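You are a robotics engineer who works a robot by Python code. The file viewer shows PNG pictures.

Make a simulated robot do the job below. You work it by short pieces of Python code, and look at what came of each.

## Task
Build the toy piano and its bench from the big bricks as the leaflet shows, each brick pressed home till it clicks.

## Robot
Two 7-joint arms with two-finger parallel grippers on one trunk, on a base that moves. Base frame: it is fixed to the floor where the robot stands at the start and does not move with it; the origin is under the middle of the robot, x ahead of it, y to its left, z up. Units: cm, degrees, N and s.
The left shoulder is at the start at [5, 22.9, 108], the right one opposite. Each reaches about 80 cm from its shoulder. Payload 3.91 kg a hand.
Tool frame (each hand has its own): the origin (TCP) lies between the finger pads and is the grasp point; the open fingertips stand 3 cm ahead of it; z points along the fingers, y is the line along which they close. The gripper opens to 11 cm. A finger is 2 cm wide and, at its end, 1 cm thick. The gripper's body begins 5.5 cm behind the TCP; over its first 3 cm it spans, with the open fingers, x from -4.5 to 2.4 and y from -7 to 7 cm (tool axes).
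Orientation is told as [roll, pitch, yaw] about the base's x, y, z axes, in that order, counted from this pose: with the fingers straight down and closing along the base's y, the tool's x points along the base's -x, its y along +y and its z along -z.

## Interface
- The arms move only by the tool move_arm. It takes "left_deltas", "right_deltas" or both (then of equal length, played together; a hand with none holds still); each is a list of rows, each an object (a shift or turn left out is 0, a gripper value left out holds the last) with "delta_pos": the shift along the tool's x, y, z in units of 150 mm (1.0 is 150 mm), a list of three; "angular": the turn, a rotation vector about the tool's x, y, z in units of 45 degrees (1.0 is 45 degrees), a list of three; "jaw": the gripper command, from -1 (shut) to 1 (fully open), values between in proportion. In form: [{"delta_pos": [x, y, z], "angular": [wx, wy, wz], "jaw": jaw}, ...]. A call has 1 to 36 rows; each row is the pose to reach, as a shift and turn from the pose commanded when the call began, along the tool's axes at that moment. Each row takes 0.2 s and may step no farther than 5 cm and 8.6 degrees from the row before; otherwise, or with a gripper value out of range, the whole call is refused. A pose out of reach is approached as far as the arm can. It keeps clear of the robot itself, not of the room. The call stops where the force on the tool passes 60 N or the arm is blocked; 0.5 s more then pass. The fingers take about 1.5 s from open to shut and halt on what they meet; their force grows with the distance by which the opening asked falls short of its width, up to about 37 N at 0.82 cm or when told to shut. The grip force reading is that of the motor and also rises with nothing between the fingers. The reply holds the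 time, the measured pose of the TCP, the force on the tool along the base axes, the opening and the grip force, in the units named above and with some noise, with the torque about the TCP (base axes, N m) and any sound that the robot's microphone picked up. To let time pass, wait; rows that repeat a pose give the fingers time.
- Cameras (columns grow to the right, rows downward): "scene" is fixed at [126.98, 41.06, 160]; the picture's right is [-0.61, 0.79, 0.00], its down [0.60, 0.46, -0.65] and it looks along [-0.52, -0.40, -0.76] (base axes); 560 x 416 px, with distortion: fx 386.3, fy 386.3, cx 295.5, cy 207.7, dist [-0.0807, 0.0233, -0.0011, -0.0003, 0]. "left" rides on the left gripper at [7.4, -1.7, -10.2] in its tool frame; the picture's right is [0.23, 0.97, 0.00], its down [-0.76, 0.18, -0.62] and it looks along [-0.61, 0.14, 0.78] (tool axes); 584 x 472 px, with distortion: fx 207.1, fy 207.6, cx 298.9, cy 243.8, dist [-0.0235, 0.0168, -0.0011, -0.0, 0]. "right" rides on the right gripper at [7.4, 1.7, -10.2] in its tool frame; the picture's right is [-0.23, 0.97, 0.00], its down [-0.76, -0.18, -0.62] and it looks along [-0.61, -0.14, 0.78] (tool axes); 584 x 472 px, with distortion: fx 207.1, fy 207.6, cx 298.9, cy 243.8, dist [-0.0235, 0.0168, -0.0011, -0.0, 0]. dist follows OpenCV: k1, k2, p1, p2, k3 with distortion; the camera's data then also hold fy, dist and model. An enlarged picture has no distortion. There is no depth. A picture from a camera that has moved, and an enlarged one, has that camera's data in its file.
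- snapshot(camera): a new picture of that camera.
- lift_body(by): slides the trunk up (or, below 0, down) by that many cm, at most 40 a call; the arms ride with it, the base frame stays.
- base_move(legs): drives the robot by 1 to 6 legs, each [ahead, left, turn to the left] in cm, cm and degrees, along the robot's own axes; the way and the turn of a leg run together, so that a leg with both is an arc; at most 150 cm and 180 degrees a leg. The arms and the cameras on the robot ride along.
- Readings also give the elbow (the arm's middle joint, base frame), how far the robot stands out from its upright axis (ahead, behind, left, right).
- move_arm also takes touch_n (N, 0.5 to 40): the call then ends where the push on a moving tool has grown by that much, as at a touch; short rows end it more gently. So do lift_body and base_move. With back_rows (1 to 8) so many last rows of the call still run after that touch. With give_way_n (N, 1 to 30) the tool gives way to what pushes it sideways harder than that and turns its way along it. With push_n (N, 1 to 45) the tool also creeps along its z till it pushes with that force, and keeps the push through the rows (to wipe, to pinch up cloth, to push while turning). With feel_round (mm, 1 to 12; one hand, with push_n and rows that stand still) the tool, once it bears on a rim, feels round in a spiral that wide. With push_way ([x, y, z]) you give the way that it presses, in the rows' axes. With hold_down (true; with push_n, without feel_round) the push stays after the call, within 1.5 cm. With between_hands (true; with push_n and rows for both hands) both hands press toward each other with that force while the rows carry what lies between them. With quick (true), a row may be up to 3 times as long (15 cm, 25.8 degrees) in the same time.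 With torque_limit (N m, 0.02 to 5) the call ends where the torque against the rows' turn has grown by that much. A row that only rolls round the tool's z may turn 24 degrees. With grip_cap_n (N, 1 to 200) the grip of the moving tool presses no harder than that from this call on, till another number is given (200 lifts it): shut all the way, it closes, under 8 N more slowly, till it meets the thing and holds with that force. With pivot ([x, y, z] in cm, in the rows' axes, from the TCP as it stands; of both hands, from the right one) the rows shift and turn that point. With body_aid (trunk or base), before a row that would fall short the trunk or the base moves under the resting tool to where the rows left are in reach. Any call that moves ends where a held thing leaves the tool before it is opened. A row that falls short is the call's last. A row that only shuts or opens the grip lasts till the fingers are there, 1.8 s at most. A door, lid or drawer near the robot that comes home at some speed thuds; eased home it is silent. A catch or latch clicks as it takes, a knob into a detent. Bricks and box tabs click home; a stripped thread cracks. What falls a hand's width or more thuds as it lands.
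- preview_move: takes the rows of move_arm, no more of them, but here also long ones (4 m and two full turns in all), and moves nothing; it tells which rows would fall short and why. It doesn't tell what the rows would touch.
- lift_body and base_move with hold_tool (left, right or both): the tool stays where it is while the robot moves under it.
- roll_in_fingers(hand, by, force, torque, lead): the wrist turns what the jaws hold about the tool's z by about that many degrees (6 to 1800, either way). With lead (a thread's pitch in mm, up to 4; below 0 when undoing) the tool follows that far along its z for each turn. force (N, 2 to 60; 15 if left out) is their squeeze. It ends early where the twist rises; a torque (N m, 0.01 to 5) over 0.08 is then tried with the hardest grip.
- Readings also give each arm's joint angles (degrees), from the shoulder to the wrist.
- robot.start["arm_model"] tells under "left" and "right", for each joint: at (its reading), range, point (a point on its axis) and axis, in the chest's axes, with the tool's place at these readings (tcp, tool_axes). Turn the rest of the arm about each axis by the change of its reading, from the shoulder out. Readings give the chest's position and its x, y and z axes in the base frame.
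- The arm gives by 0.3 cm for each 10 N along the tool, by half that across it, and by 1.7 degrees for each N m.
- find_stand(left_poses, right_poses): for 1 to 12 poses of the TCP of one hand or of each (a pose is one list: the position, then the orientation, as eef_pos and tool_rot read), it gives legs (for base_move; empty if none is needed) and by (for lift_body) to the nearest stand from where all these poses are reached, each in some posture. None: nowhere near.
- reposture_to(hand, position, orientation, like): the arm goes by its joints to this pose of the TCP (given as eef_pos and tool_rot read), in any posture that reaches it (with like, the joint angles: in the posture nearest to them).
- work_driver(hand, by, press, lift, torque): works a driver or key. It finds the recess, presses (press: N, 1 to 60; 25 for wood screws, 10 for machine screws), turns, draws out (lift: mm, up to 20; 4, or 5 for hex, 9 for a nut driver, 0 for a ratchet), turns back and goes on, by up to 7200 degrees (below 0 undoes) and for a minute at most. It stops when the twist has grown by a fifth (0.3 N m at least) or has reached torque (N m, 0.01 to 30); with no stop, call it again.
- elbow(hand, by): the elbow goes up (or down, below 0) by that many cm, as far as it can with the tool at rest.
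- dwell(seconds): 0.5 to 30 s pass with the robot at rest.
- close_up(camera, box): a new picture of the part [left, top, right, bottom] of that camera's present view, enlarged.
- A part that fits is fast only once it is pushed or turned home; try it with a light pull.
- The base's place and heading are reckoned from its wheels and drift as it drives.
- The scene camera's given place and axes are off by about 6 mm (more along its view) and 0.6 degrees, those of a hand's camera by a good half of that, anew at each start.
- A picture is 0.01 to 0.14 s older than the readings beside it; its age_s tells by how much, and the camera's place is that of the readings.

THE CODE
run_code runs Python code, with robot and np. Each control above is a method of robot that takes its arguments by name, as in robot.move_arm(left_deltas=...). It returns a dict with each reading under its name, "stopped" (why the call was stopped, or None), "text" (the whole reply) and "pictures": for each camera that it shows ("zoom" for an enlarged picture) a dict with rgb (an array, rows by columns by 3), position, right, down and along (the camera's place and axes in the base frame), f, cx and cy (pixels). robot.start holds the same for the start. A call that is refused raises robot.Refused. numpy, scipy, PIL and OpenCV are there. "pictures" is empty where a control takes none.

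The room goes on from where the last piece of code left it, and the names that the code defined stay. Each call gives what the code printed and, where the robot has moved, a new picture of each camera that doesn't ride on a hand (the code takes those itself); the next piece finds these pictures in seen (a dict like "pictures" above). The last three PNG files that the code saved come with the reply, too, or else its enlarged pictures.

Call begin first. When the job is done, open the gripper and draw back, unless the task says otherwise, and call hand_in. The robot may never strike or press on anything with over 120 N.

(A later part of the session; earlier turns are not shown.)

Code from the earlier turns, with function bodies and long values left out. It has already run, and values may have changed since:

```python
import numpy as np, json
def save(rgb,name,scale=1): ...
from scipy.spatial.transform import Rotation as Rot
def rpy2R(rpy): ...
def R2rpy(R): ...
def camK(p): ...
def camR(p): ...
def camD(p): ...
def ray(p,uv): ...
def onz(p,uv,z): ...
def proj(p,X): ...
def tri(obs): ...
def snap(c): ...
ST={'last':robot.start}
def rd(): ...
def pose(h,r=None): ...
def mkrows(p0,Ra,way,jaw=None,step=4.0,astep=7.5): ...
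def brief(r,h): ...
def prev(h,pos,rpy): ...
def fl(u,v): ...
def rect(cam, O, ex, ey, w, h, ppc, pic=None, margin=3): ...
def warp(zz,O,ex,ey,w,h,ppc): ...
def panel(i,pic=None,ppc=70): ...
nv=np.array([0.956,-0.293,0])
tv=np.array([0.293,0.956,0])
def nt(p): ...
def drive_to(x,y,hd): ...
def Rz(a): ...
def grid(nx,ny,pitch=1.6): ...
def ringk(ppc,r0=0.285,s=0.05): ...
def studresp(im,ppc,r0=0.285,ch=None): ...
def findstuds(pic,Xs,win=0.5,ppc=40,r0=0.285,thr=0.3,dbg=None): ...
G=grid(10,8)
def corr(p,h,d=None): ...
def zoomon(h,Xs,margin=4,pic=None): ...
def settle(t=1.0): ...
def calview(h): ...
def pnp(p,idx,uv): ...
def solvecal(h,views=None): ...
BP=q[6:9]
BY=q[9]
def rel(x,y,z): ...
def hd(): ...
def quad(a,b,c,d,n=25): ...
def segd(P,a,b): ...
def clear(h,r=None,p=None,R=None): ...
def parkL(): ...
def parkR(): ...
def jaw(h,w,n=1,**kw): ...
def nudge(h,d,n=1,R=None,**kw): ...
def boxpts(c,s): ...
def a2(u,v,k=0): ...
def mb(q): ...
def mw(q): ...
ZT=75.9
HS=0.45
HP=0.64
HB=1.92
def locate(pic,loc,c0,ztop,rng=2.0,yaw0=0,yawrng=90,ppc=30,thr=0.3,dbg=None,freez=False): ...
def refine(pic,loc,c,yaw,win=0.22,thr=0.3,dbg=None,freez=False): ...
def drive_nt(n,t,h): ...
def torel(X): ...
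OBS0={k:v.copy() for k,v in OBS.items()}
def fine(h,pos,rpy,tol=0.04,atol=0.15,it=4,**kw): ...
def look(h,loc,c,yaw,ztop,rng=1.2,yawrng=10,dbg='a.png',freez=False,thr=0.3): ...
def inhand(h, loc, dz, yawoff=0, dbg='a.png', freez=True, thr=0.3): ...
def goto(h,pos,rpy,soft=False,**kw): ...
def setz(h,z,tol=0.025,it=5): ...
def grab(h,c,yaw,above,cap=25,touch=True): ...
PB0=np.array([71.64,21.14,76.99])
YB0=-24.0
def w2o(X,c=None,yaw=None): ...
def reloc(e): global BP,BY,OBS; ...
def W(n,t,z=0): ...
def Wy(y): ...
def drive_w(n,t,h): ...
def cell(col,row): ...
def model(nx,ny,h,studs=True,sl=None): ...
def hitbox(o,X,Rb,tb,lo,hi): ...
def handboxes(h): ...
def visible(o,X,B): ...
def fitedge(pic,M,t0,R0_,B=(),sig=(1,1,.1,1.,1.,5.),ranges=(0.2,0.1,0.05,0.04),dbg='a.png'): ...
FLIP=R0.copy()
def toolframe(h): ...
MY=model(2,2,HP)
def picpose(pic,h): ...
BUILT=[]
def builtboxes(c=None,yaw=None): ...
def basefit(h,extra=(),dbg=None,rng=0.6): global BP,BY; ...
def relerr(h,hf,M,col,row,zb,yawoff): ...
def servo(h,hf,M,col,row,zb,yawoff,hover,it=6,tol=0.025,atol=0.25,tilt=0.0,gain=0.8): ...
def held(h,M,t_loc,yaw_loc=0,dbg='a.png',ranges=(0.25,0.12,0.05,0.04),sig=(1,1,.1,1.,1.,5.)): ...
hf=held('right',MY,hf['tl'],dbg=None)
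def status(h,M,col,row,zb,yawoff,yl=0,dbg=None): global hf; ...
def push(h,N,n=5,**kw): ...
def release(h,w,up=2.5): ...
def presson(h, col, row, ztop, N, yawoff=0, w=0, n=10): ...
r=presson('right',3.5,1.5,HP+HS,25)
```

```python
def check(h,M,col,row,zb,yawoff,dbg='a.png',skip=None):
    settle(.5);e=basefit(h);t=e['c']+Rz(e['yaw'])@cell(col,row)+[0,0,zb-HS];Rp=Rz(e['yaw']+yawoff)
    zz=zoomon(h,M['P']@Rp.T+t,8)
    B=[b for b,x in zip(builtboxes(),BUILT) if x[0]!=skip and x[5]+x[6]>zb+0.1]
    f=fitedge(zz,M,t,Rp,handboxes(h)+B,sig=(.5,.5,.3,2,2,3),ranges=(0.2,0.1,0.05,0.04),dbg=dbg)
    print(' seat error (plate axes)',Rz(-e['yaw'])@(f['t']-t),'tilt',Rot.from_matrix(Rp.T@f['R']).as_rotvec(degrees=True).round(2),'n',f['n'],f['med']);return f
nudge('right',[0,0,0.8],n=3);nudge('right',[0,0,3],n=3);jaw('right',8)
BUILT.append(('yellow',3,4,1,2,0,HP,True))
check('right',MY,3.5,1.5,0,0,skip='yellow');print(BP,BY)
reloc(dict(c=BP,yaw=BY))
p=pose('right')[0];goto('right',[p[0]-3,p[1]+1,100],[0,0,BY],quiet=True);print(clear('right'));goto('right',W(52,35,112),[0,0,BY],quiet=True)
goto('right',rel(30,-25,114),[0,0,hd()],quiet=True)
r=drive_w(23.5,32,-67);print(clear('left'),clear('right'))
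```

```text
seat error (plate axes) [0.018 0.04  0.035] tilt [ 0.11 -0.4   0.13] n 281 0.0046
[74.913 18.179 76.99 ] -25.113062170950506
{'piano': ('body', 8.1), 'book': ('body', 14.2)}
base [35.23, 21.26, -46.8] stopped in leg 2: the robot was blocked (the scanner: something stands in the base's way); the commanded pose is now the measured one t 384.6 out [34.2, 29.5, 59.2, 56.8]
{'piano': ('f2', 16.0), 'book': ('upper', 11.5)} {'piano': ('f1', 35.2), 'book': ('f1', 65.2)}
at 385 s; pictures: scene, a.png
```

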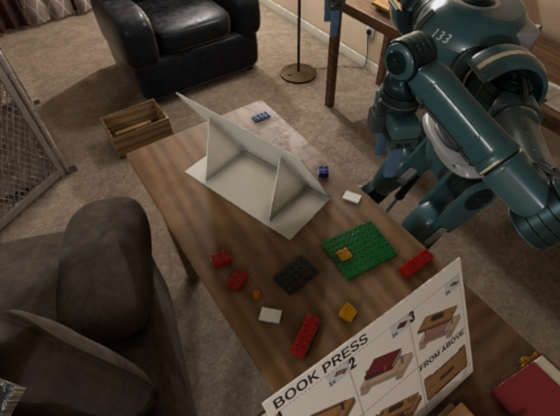

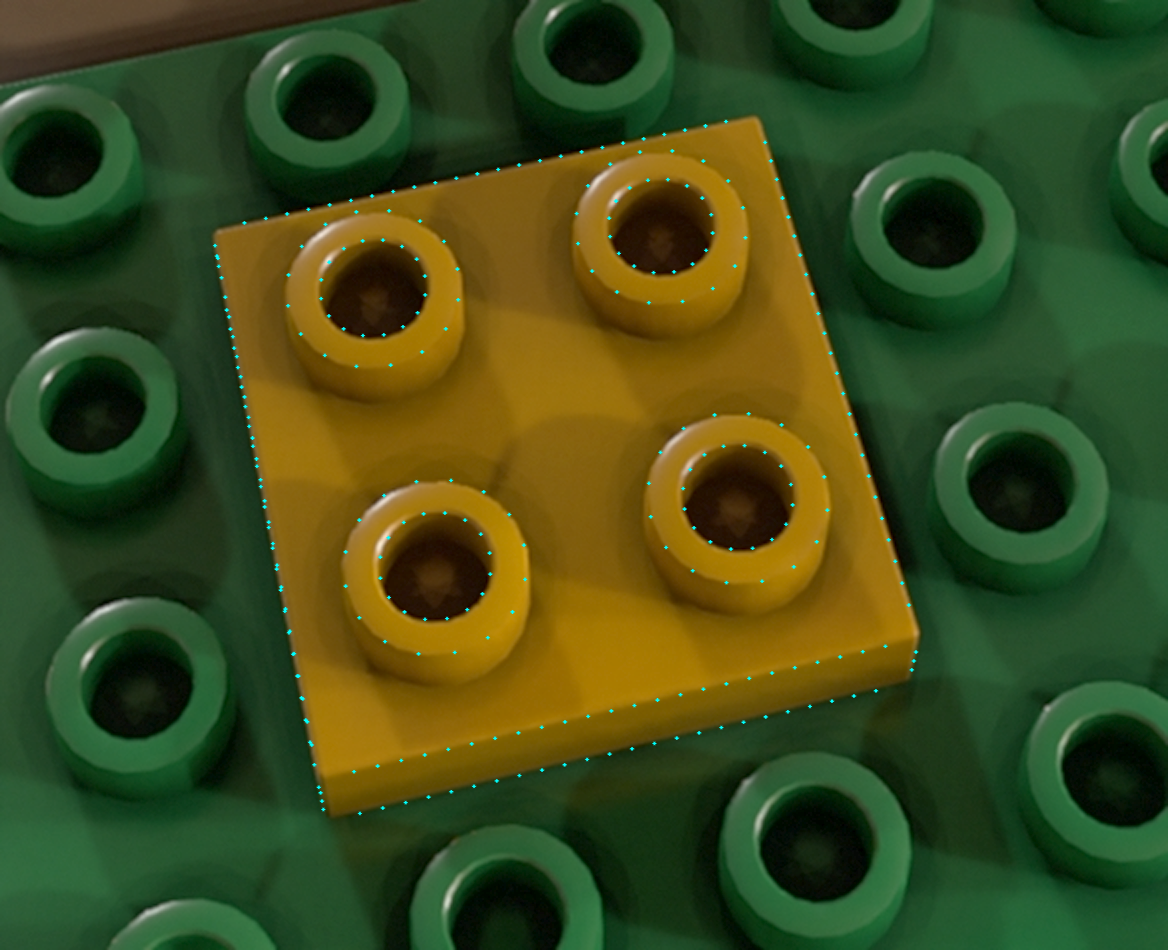

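```python
print(ST['last']['text'][-400:])
PARTS={'r3a':([96.0,-5.45],-24.6),'r3b':([97.9,2.1],8.7),'orange':([98.1,8.3],0),'w1':([99.9,14.2],-62.3),'r6b':([99.1,23.8],12),'slope':([88.7,28.3],0),'black':([87.75,12.33],-9.9)}
def pw(k): return w2o([*PARTS[k][0],0]),Wy(PARTS[k][1])
for k in('r3a','r3b','w1','r6b'):
    c,y=pw(k);print(k,c,robot.find_stand(left_poses=[[c[0],c[1],79.8,0,0,float(y)]])['text'].replace('\n',' '))
settle();P=corr(snap('left'),'left');save(P['rgb'][::-1,::-1],'l.png',2)
P2=corr(snap('right'),'right');save(P2['rgb'][::-1,::-1],'r.png',2)
```

```text
5, 126.25]
trunk travel left (down, up): [-40.1, 10.2]
robot x, y, heading: [35.23, 21.26, -46.8]
stands out: [34.2, 29.5, 59.2, 56.8]
chest position: [35.49, 21.16, 118.08]
chest axes: [[0.6828, -0.7306, 0.0], [0.7306, 0.6828, 0.0], [0.0, 0.0, 1.0]]
stops so far: 1
stopped in leg 2: the robot was blocked (the scanner: something stands in the base's way); the commanded pose is now the measured one
r3a [98.752 -8.879  0.   ] legs: [[7.5, -15.0, 0.0], [0.0, 0.0, -30.0]] by: -10.0
r3b [100.799  -1.367   0.   ] legs: [[0.0, 0.0, -30.0]] by: -10.0
w1 [103.033  10.692   0.   ] legs: [[0.0, 0.0, -15.0]] by: -10.0
r6b [102.42   20.305   0.   ] legs: [] by: -20.0
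at 386 s; pictures: scene, l.png, r.png
```

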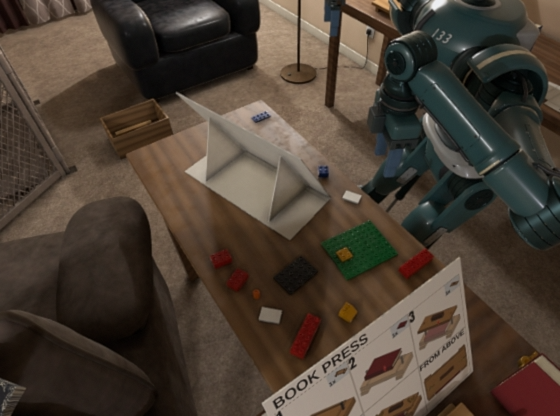

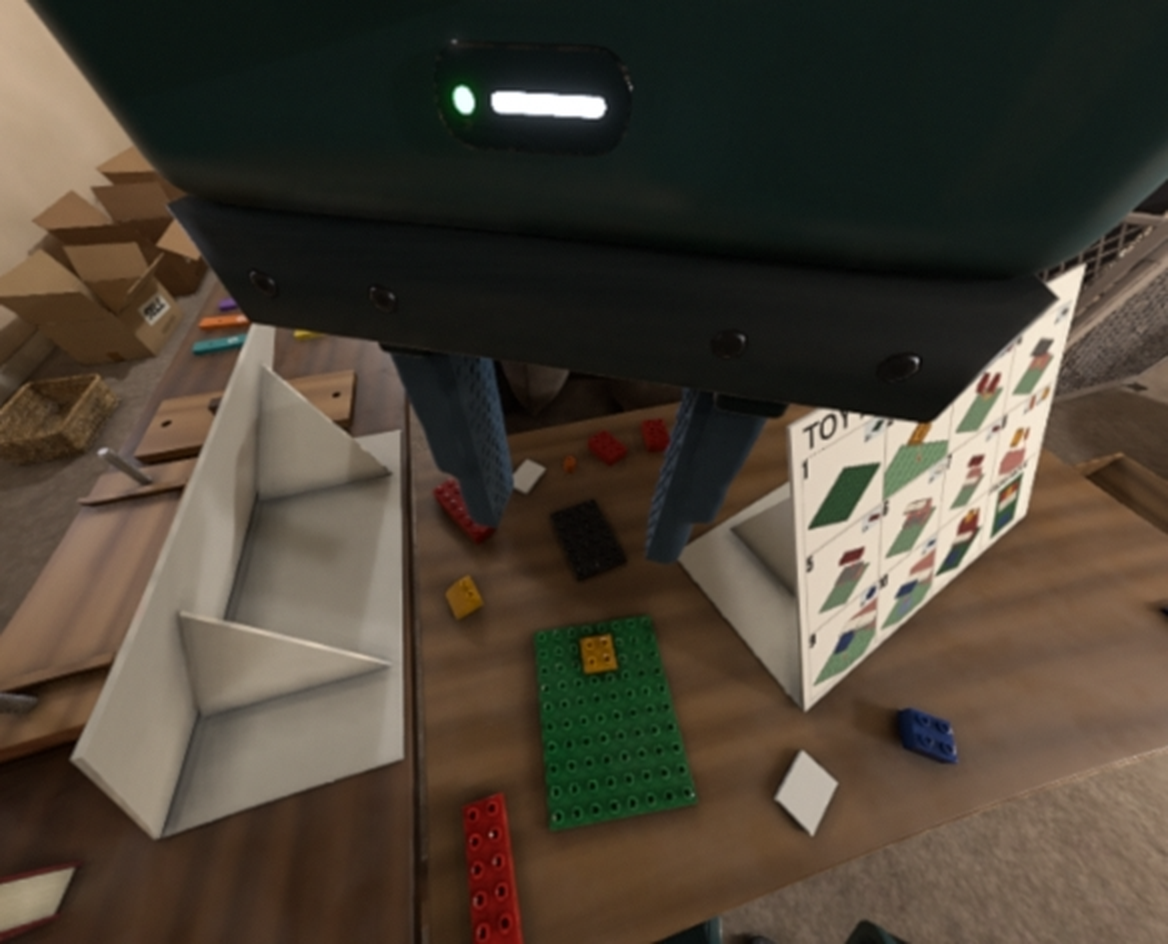

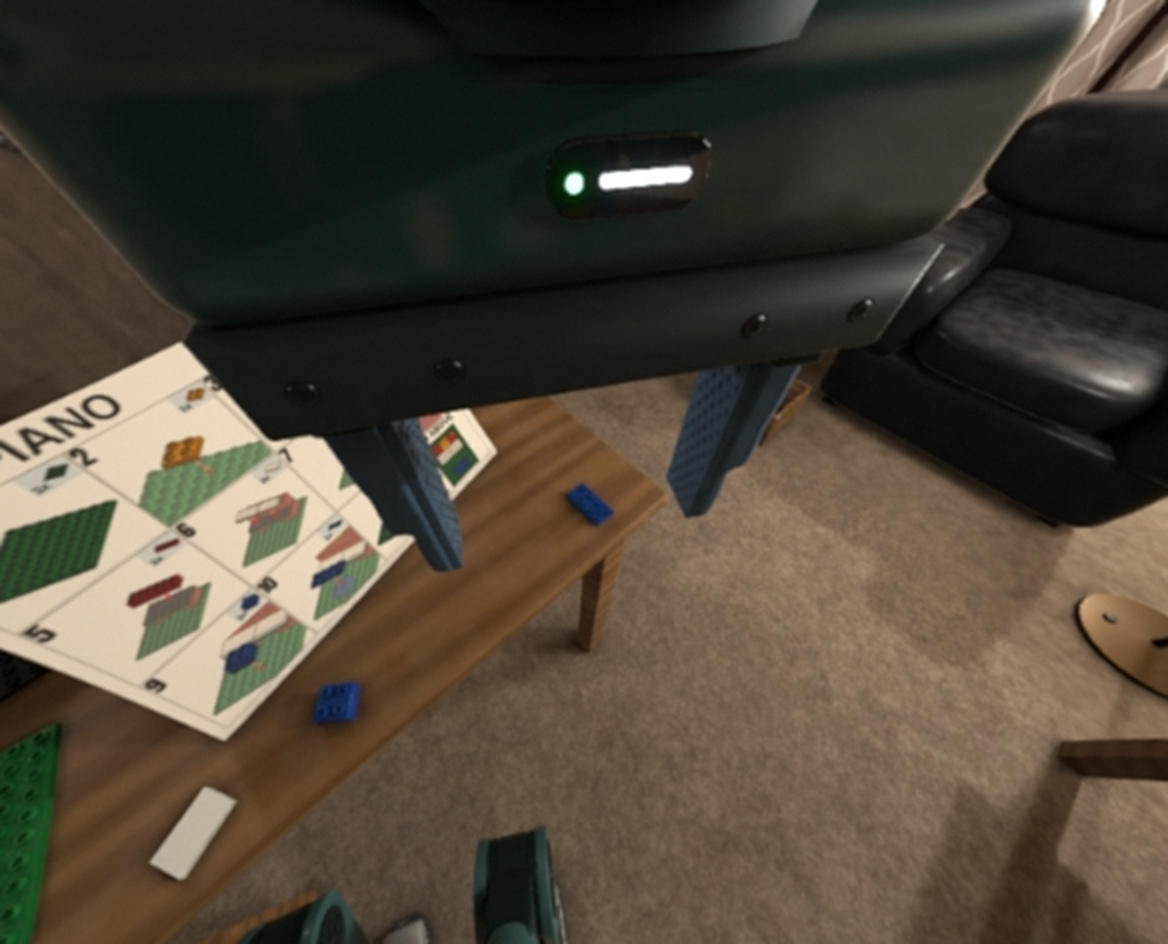

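```python
def o2w(X): return (np.array(X,float)-BP*[1,1,0])@Rz(YB0-BY).T+PB0*[1,1,0]
e=look('left',G[:48],BP,BY,76.99,rng=0.75,yawrng=4,dbg=None);print(e);reloc(e)
for k,uv,h_ in [('top near',(72,760),102.6),('top far',(250,325),102.6),('bot near',(160,838),76),('back near',(403,758),76),('back far',(400,430),76),('piano top',(789,425),102.6),('piano bot',(806,710),76),('piano back',(680,558),76)]:
    X=o2w(onz(P,fl(*uv),h_));print(k,X.round(1),nt(X))
r=drive_w(22,22,hd()-BY+YB0)
r=drive_w(22,22,-72);print(clear('left'),clear('right'))
```

```text
{'c': array([75.006, 18.023, 76.99 ]), 'yaw': np.float64(-25.645675815241148), 'n': 48, 'rms': 0.004, 'score': 0.75}
top near [ 79.5  43.2 102.6] [63.3 64.5]
top far [108.6  34.2 102.6] [93.8 64.5]
bot near [84.  57.6 76. ] [63.4 79.6]
back near [78.2 39.2 76. ] [63.3 60.4]
back far [118.3  26.7  76. ] [105.3  60.2]
piano top [ 76.4   5.  102.6] [71.6 27.2]
piano bot [61.1  4.8 76. ] [57.1 22.5]
piano back [79.6  4.5 76. ] [74.8 27.7]
base [30.56, 12.68, -47.1] None t 386.9 out [34.3, 29.5, 59.1, 56.9]
base [30.64, 13.0, -62.6] stopped in leg 1: the robot was blocked (the scanner: something stands in the base's way); the commanded pose is now the measured one t 391.8 out [34.2, 29.5, 59.2, 56.8]
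{'piano': ('f1', 7.4), 'book': ('upper', 14.4)} {'piano': ('f1', 47.2), 'book': ('upper', 75.6)}
at 392 s; pictures: scene, 563_zoom.png
```

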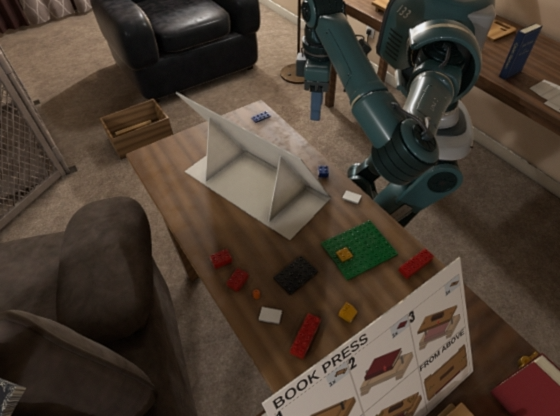

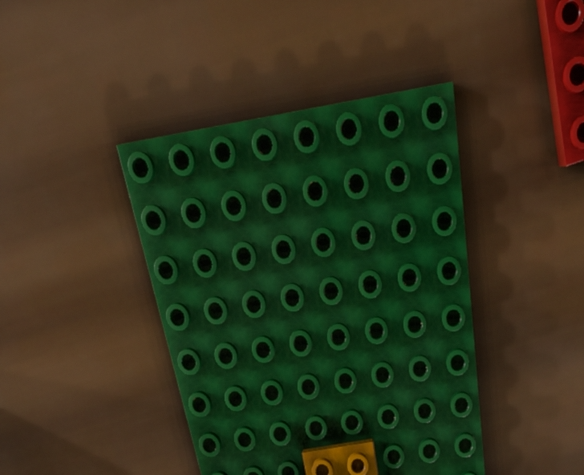

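```python
OBS0['book']=np.vstack([quad([79.3,42.6,102.6],[119.5,30.3,102.6],[124,45,76],[84,57.6,76]),quad([78.2,39.2,76],[118.3,26.7,76],[124,45,76],[84,57.6,76])]+[quad(n_*nv+60.5*tv+[0,0,76],n_*nv+64.5*tv+[0,0,98],n_*nv+64.5*tv+[0,0,98],n_*nv+79*tv+[0,0,76],12) for n_ in(73,96)])
OBS0['piano']=np.vstack([quad([76.2,5.1,102.6],[76.2,-37.4,102.6],[61,-37.4,76],[61,5,76]),quad([61,5,76],[61,-37.4,76],[79.7,-37.4,76],[79.7,5,76])]+[quad([79,y_,76],[74,y_,98],[74,y_,98],[62,y_,76],12) for y_ in(-5,-27)])
r=goto('left',W(64,40,112),[0,0,-45],quiet=True);print(clear('left'),r['left_elbow'])
r=goto('left',W(66,40,98),[0,0,-30],quiet=True);print(clear('left'),r['left_elbow'],r['left_joint angles'])
settle();e=basefit('left',rng=0.78);print({k:v for k,v in e.items() if k!='pic'});reloc(e)
for k in('r3a','r3b','w1','r6b'):
    c,y=pw(k);print(k,c,prev('left',[c[0],c[1],79.8],[0,0,y]))
save(snap('left')['rgb'][::-1,::-1],'l.png',2)
```

```text
{'piano': ('f2', 13.2), 'book': ('upper', 14.8)} [71.13, 44.18, 119.87]
{'piano': ('body', 5.9), 'book': ('body', 14.6)} [70.27, 44.04, 121.54] [74.0, 123.5, -80.8, 139.8, -87.5, 80.6, -131.1]
{'c': array([74.876, 18.044, 76.815]), 'yaw': np.float64(-25.67328080940205), 'n': 76, 'rms': 0.004, 'score': 0.75, 'nv': 76}
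r3a [98.449 -9.246  0.   ] every row is in reach
r3b [100.569  -1.755   0.   ] every row is in reach
w1 [102.921  10.282   0.   ] left hand would fall short: row 1 (row 1: joint 7 at its end (1 is at the shoulder); short by 9.9 cm and 11.0 degrees; another posture of the arm reaches the last pose; with body_aid the robot looks for a place from which the rows are in reach)
r6b [102.402  19.901   0.   ] every row is in reach
at 396 s; pictures: scene, l.png
```

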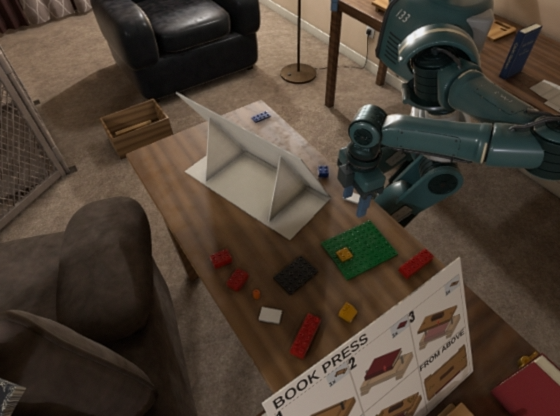

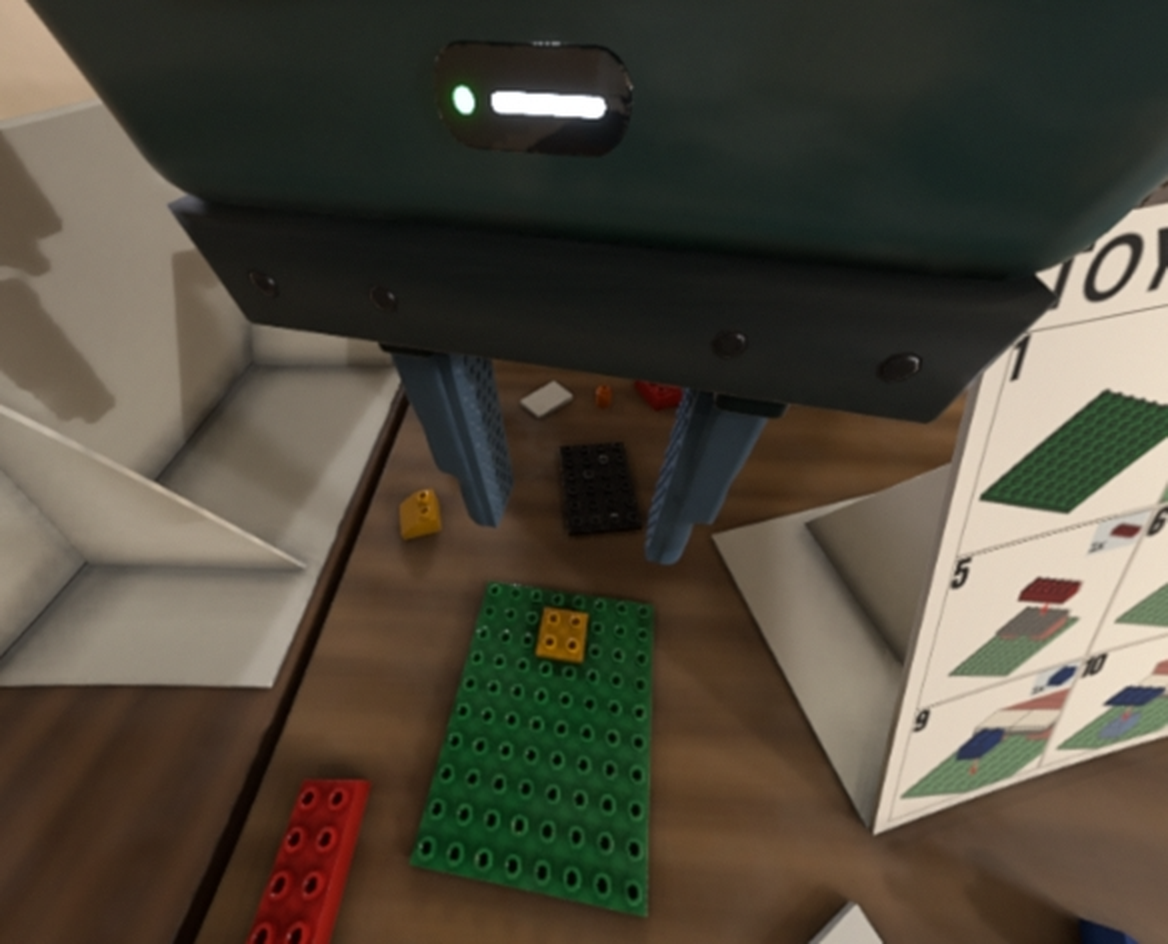

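```python
def via(h,pts,minc=2.5,**kw):
    for p,y in pts:
        r=goto(h,p,[0,0,y],quiet=True,**{'step':3,**kw});cl=clear(h);print(np.round(p,1),round(y),cl,'elbow',r[h+'_elbow'],'j',np.round(r[h+'_joint angles']).astype(int))
        if min(v[1] for v in cl.values())<minc: raise RuntimeError('too close')
c,y=pw('r3b')
via('left',[(W(72,44,98),-20),(W(86,42,97),0),(W(92,35,94),y),([c[0],c[1],88],y)])
settle();e=look('left',grid(3,2),c,y,ZT+HB+HS,freez=True);print(e)
save(snap('left')['rgb'][::-1,::-1],'l.png',2)
```

```text
[85.  17.6 98. ] -20 {'piano': ('body', 8.4), 'book': ('body', 11.3)} elbow [71.33, 43.57, 121.72] j [  76  121  -84  125  -88   81 -134]
[97.6 11.2 97. ] 0 {'piano': ('cam', 11.1), 'book': ('upper', 10.0)} elbow [79.91, 34.78, 118.67] j [  74   98  -80   92  -88   85 -123]
[101.    2.6  94. ] 7 {'piano': ('cam', 10.9), 'book': ('upper', 10.9)} elbow [83.32, 27.26, 116.48] j [  73   81  -78   77  -91   84 -116]
[100.6  -1.8  88. ] 7 {'piano': ('cam', 10.8), 'book': ('upper', 12.1)} elbow [83.88, 22.47, 113.47] j [  68   72  -80   69  -92   77 -113]
{'c': array([100.815,  -1.398,  78.224]), 'yaw': np.float64(6.419440006506528), 'n': 6, 'rms': 0.001, 'score': 0.73}
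at 401 s; pictures: scene, a.png, l.png
```

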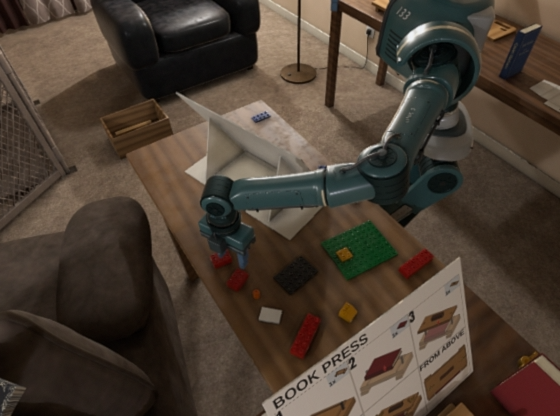

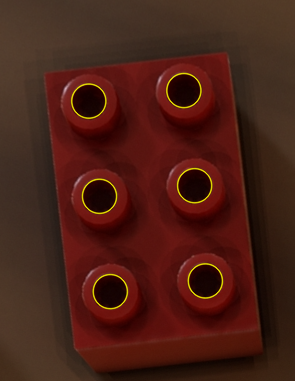

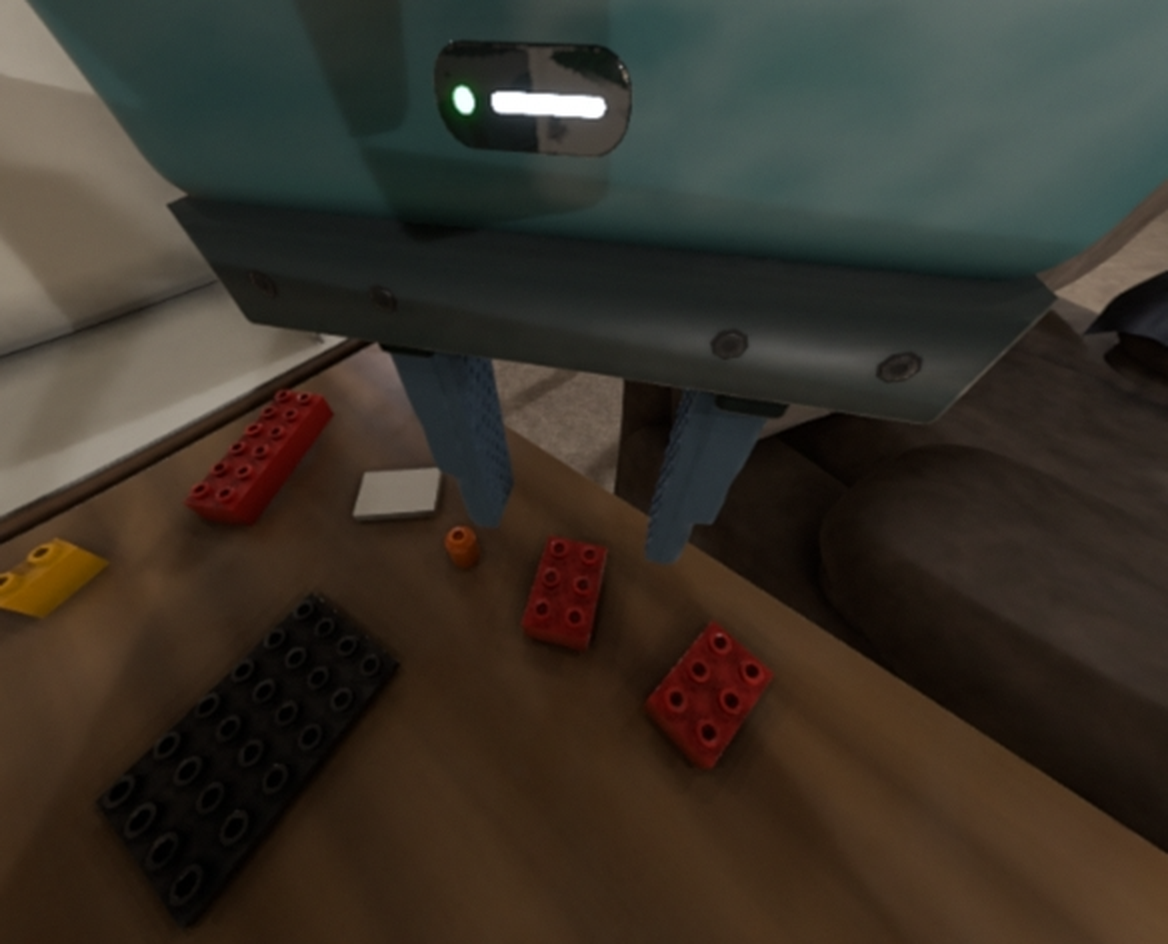

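```python
M23=model(3,2,HB)
c=e['c'];y=e['yaw']
via('left',[([c[0],c[1],83],y)],step=2);settle()
e=look('left',grid(3,2),c,y,ZT+HB+HS,freez=True,dbg=None);print(e)
ab=grab('left',e['c'],e['yaw'],1.2,cap=200,touch=False)
nudge('left',[0,0,5],n=4);settle()
hf=held('left',M23,[0,0,-3.05-ab])
```

```text
[100.8  -1.4  83. ] 6 {'piano': ('fore', 10.7), 'book': ('upper', 12.2)} elbow [83.7, 21.44, 112.05] j [  63   69  -81   64  -92   71 -116]
{'c': array([100.822,  -1.357,  78.304]), 'yaw': np.float64(6.455662105622092), 'n': 6, 'rms': 0.003, 'score': 0.72}
left t 412.3 pos [100.7, -1.38, 80.24] rot [-0.2, 0.2, 6.7] F [0.0, -0.1, 0.7] T [0.04, -0.02, 0.02] w 4.95 gf 0.0 stop None
    ["left joints allow a turn about the tool's z of: [50.0, -290.0]", 'stops so far: 2']
left t 413.7 pos [100.7, -1.39, 80.26] rot [-0.1, 0.1, 6.2] F [0.5, 0.0, -0.1] T [0.0, -0.02, 0.0] w 3.04 gf 37.2 stop None
    ['stops so far: 2']
 held: offset [ 0.249 -0.031 -4.418] tilt [-0.18 -0.8  -0.12] n 312 med 0.0063
at 416 s; pictures: scene, a.png
```

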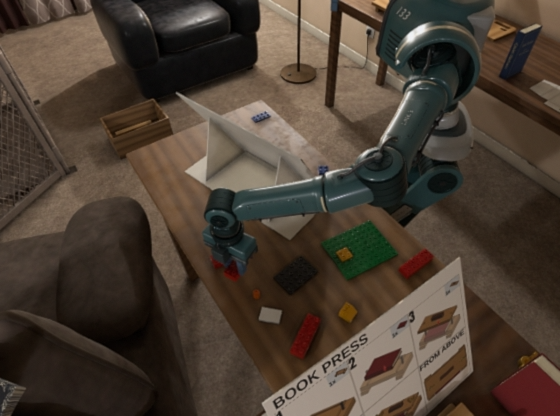

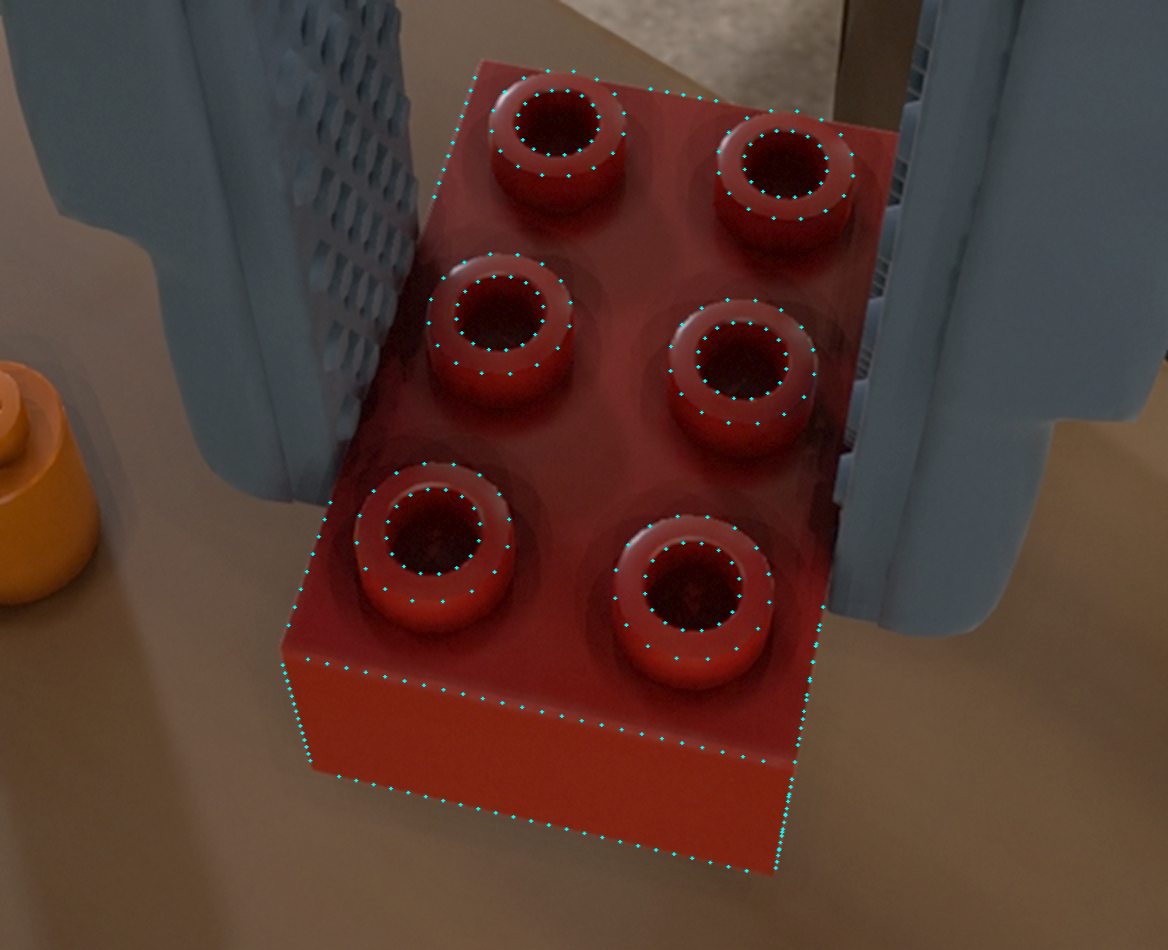

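```python
tg=BP+Rz(BY)@cell(1.5,2)
via('left',[(W(90,36,90),0),(W(80,43,89),-20),([tg[0],tg[1],87],BY),([tg[0],tg[1],83.5],BY)])
settle();hf=held('left',M23,hf['tl'],dbg=None)
print(servo('left',hf,M23,1.5,2,0,0,hover=HS+0.25,tol=0.05,atol=0.5,gain=0.6));print(clear('left'))
zz=zoomon('left',boxpts(pose('left')[0]-[0,0,4],[4.5,4.5,1]));save(zz['rgb'][::-1,::-1],'a.png',1.6)
```

```text
[99.4  4.2 90. ] 0 {'piano': ('cam', 8.9), 'book': ('upper', 9.7)} elbow [82.93, 28.43, 115.76] j [  65   84  -78   81  -91   76 -120]
[92.2 14.1 89. ] -20 {'piano': ('cam', 11.4), 'book': ('fore', 10.9)} elbow [77.94, 37.69, 120.32] j [  62  105  -85  105  -88   66 -138]
[79.9 19.2 87. ] -26 {'piano': ('body', 8.7), 'book': ('fore', 11.2)} elbow [72.65, 41.79, 124.32] j [  58  120  -97  131 -103   54 -128]
[79.9 19.2 83.5] -26 {'piano': ('body', 9.5), 'book': ('fore', 9.2)} elbow [74.49, 40.85, 122.73] j [  58  114 -104  128 -108   48 -125]
 held: offset [ 0.226 -0.044 -4.406] tilt [-0.32 -0.19  0.02] n 311 med 0.0056
  to go [-0.265 -0.094 -2.494] turn [0.3  0.05 0.05] | studs 51 / 51 rms 0.005 z 76.93
  to go [ 0.138  0.073 -0.719] turn [0.19 0.03 0.04] | studs 51 / 51 rms 0.008 z 76.87
  to go [ 0.049  0.003 -0.706] turn [ 0.28 -0.05  0.04] | studs 48 / 48 rms 0.006 z 76.85
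True
{'piano': ('body', 9.6), 'book': ('fore', 8.7)}
at 425 s; pictures: scene, a.png
```

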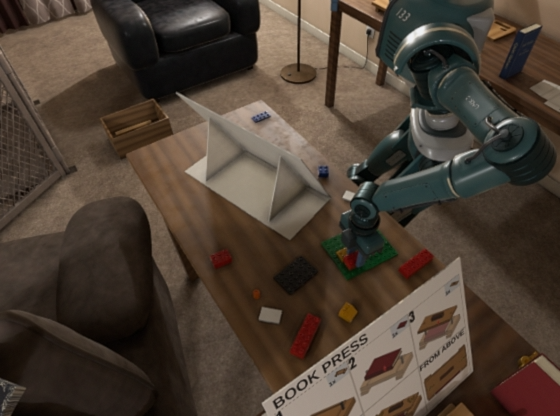

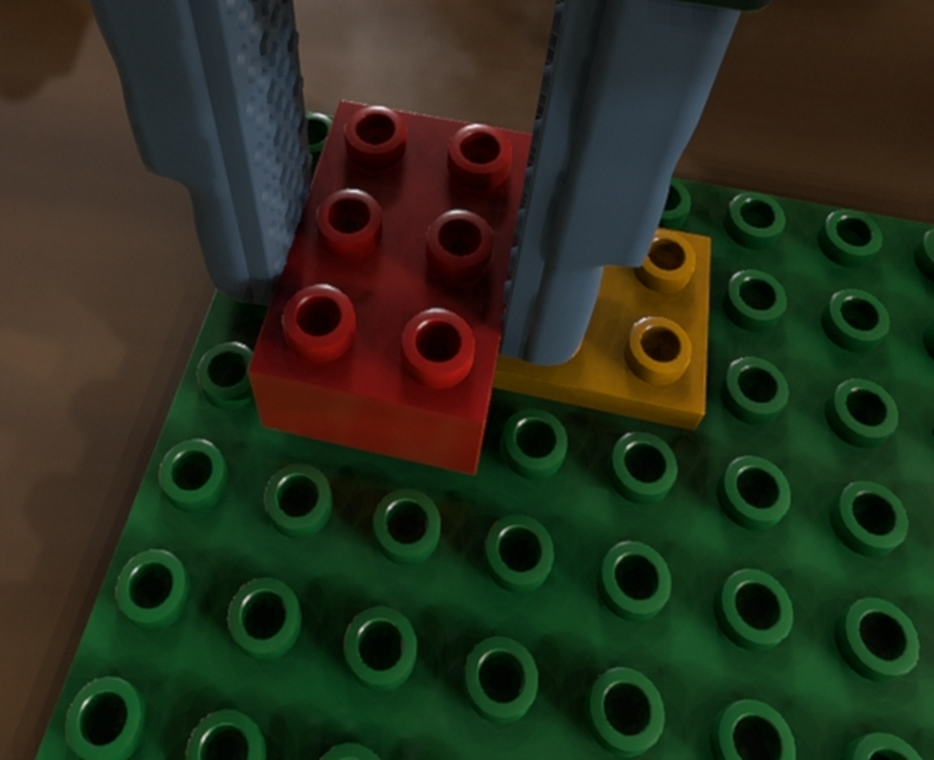

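```python
_brief=brief
def brief(r,h):
    print(h,'t',r['time_s'],'pos',r[h+'_eef_pos'],'rot',r[h+'_tool_rot'],'F',r[h+'_contact_force'],'T',r[h+'_torque'],'w',r[h+'_gripper_width'],'gf',r[h+'_gripper_force'],'stop',(r['stopped'] or '')[:70])
    extra=[l for l in r['text'].split('\n') if not any(l.startswith(k) for k in('time_s','left_','right_','trunk travel','robot x','stands out','chest ','stops so','stopped in')) and 'joints allow' not in l]
    if extra: print('   >>',extra)
r=nudge('left',np.array([0.03,0.03,-0.9]),n=12,touch_n=3);brief(r,'left')
status('left',M23,1.5,2,0,0,dbg='a.png')
```

```text
left t 426.0 pos [79.66, 19.22, 81.57] rot [0.0, 0.0, -25.6] F [0.2, -0.3, 0.5] T [-0.03, -0.01, -0.03] w 3.04 gf 37.1 stop stopped in row 3 (left hand): the force on the tool changed by as much
 held: offset [ 0.213 -0.038 -4.392] tilt [-0.21 -0.12  0.08] n 309 med 0.0069
  to go [-0.054  0.022 -0.64 ] turn [ 0.23 -0.06 -0.  ] | studs 50 / 50 rms 0.006 z 77.03
at 427 s; pictures: scene, a.png
```

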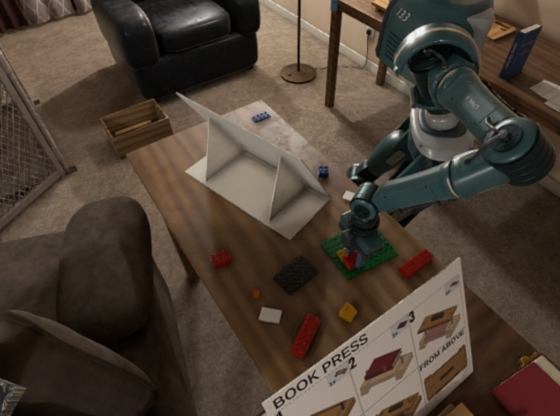

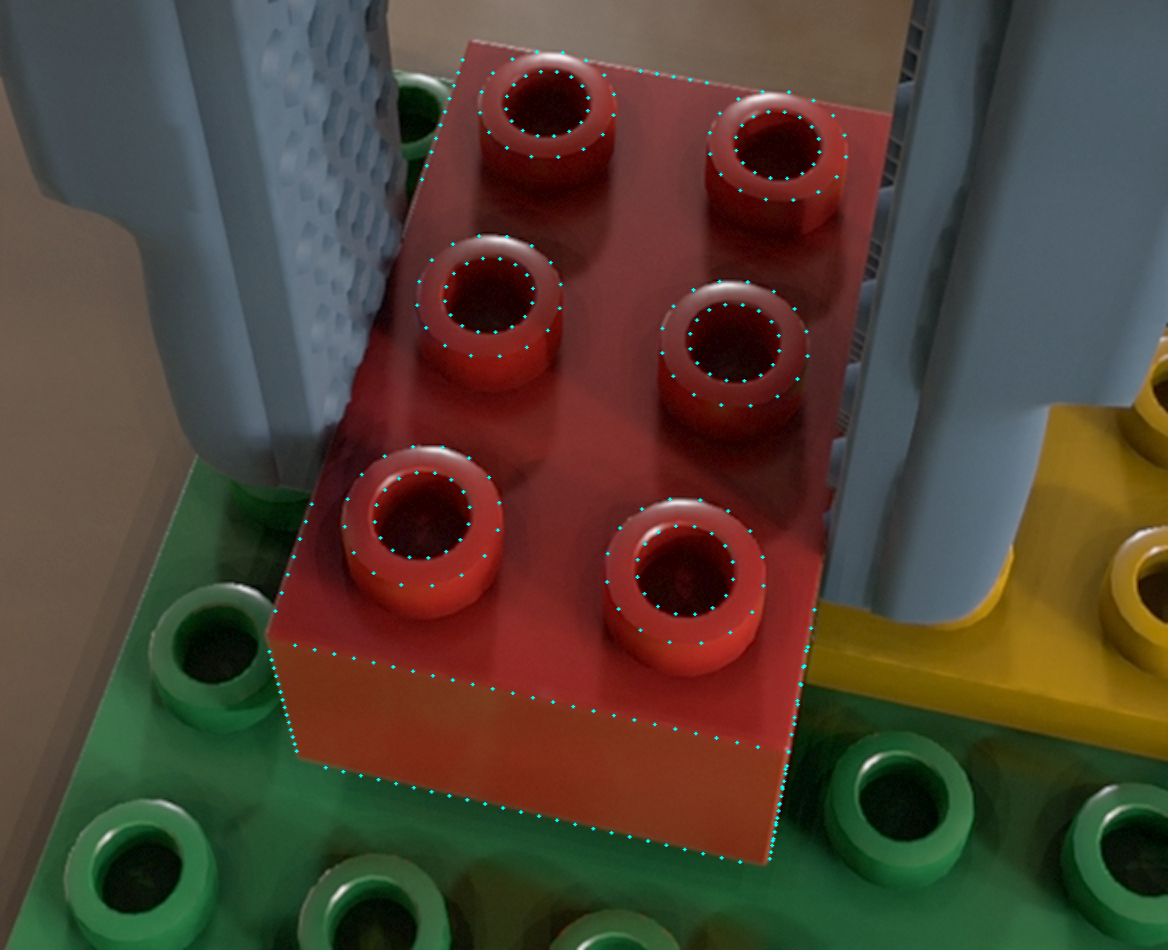

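```python
def PA(x,y,z=0): return Rz(BY)@np.array([x,y,z],float)
def relerr(h,hf,M,col,row,zb,yawoff):
    p,R=toolframe(h);lo,hi=M['box']
    e=basefit(h,[(R@hf['Rl'],p+R@hf['tl'],lo,hi+[0,0,HS])])
    p,R=picpose(e['pic'],h);R=R@FLIP;t=p+R@hf['tl'];Rp=R@hf['Rl']
    tgt=e['c']+Rz(e['yaw'])@cell(col,row)+[0,0,zb-HS]
    d=tgt-t;rv=Rot.from_matrix(Rz(e['yaw']+yawoff)@Rp.T).as_rotvec(degrees=True)
    print('  to go (plate axes)',Rz(-BY)@d,'turn',(Rz(-BY)@rv).round(2),'| studs',e['n'],'/',e['nv'],'rms',e['rms'],'base',e['c'].round(2),round(e['yaw'],2))
    return d,rv,t-p
nudge('left',PA(-0.04,0.11,0.12));status('left',M23,1.5,2,0,0)
r=nudge('left',[0,0,-0.9],n=12,touch_n=3);brief(r,'left')
status('left',M23,1.5,2,0,0,dbg='a.png')
```

```text
held: offset [ 0.213 -0.039 -4.391] tilt [-0.2  -0.1   0.06] n 310 med 0.0066
  to go (plate axes) [ 0.028 -0.071 -0.74 ] turn [ 0.26  0.13 -0.  ] | studs 49 / 50 rms 0.006 base [74.89 18.07 77.06] -25.51
left t 429.4 pos [79.77, 19.54, 81.31] rot [0.0, 0.1, -25.6] F [-0.2, 0.5, -0.6] T [0.0, 0.03, -0.01] w 3.04 gf 37.3 stop stopped in row 7 (left hand): the force on the tool changed by as much
 held: offset [ 0.212 -0.037 -4.391] tilt [-0.17 -0.12  0.11] n 327 med 0.0066
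  to go (plate axes) [-0.016 -0.116 -0.427] turn [ 0.13  0.01 -0.05] | studs 50 / 50 rms 0.006 base [74.91 18.06 77.03] -25.55
at 430 s; pictures: scene, a.png
```

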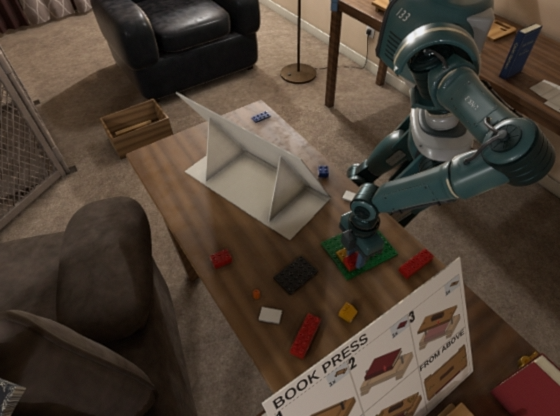

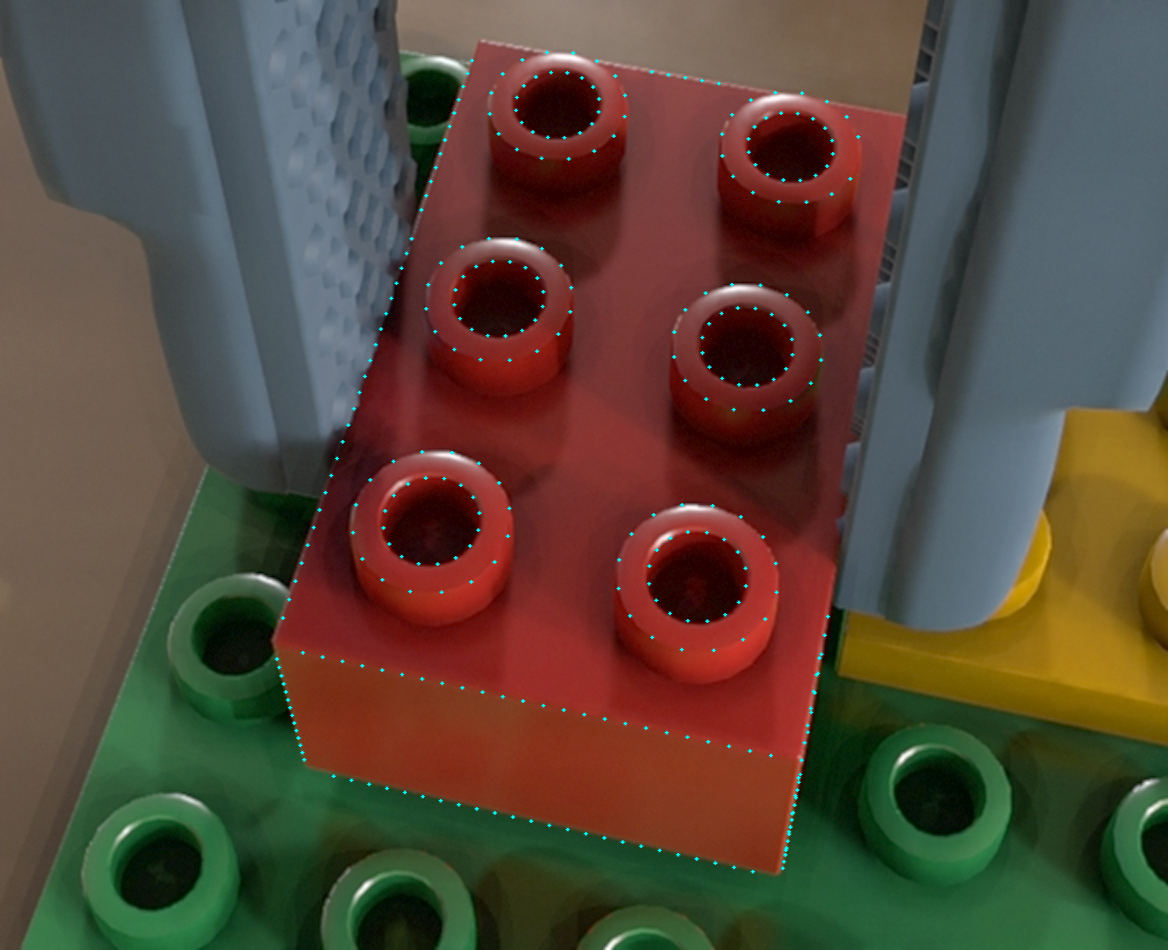

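```python
nudge('left',PA(-0.01,-0.10,0.0));status('left',M23,1.5,2,0,0)
r=push('left',12,n=6);d,_,_=status('left',M23,1.5,2,0,0,dbg='a.png')
```

```text
held: offset [ 0.213 -0.041 -4.392] tilt [-0.26 -0.13  0.04] n 316 med 0.0063
  to go (plate axes) [-0.057  0.019 -0.421] turn [0.25 0.08 0.  ] | studs 50 / 51 rms 0.007 base [74.8  18.04 76.96] -25.62
left t 432.3 pos [79.76, 19.31, 81.35] rot [0.2, 0.0, -25.6] F [-0.3, 1.9, 11.4] T [0.03, -0.05, -0.05] w 3.04 gf 37.5 stop 
 held: offset [ 0.215 -0.039 -4.388] tilt [-0.21 -0.18  0.09] n 329 med 0.0064
  to go (plate axes) [-0.024 -0.019 -0.29 ] turn [ 0.05  0.28 -0.03] | studs 48 / 48 rms 0.006 base [74.95 17.91 76.97] -25.68
at 433 s; pictures: scene, a.png
```

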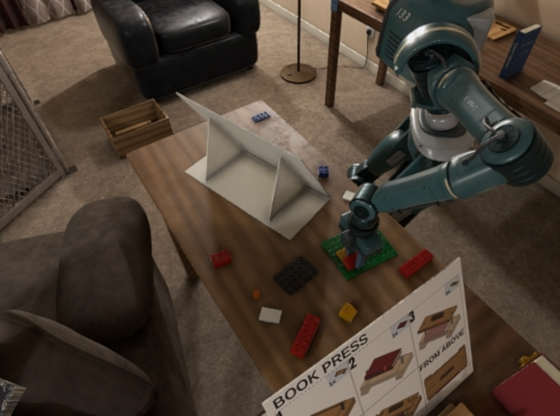

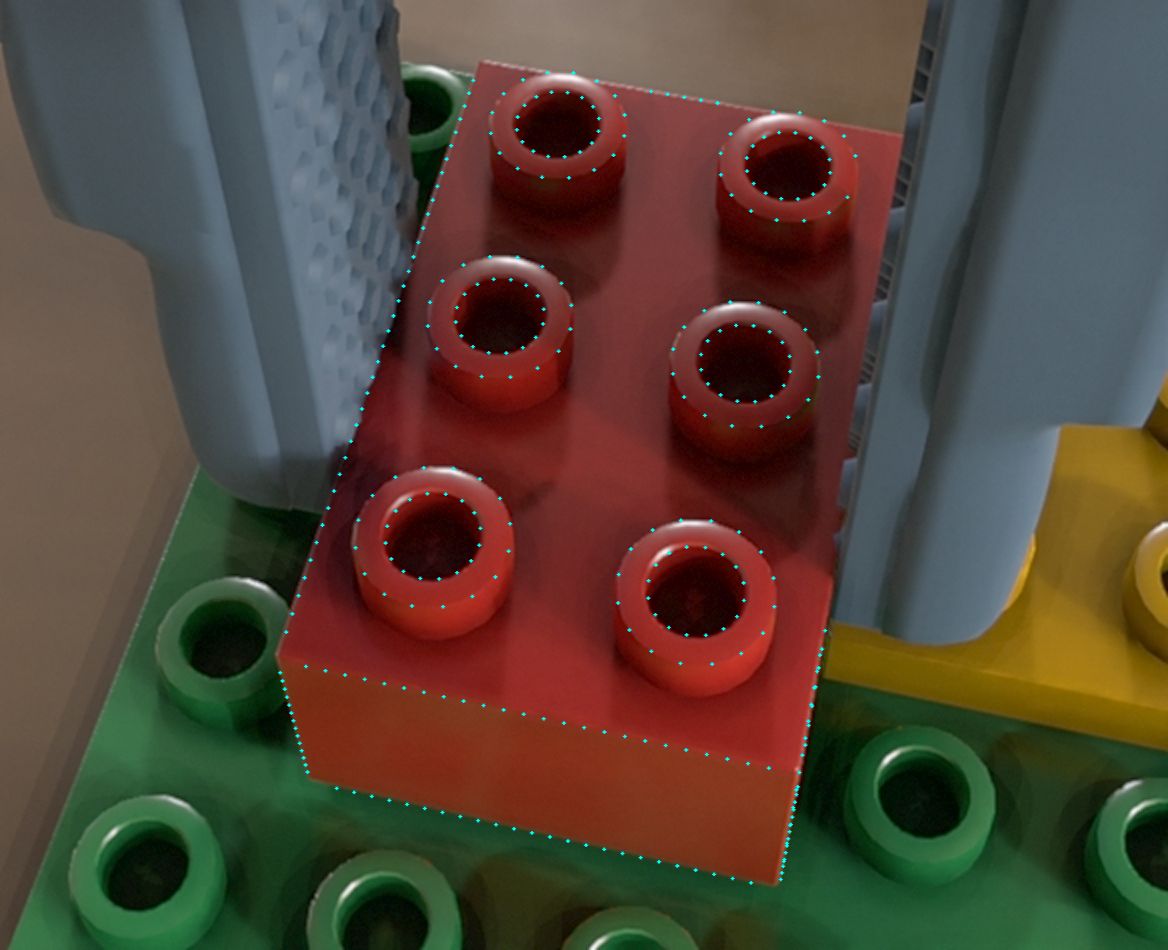

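```python
r=push('left',28,n=10);d,_,_=status('left',M23,1.5,2,0,0,dbg='a.png')
```

```text
left t 435.0 pos [79.75, 19.2, 80.95] rot [0.2, 0.0, -25.5] F [-0.2, 3.3, 27.2] T [0.04, 0.14, -0.04] w 3.04 gf 37.3 stop 
   >> ['heard: click']
 held: offset [ 0.211 -0.036 -4.381] tilt [-0.24 -0.    0.11] n 306 med 0.007
  to go (plate axes) [-0.028 -0.025 -0.009] turn [ 0.03  0.07 -0.09] | studs 48 / 48 rms 0.006 base [75.   17.99 76.96] -25.66
at 436 s; pictures: scene, a.png
```

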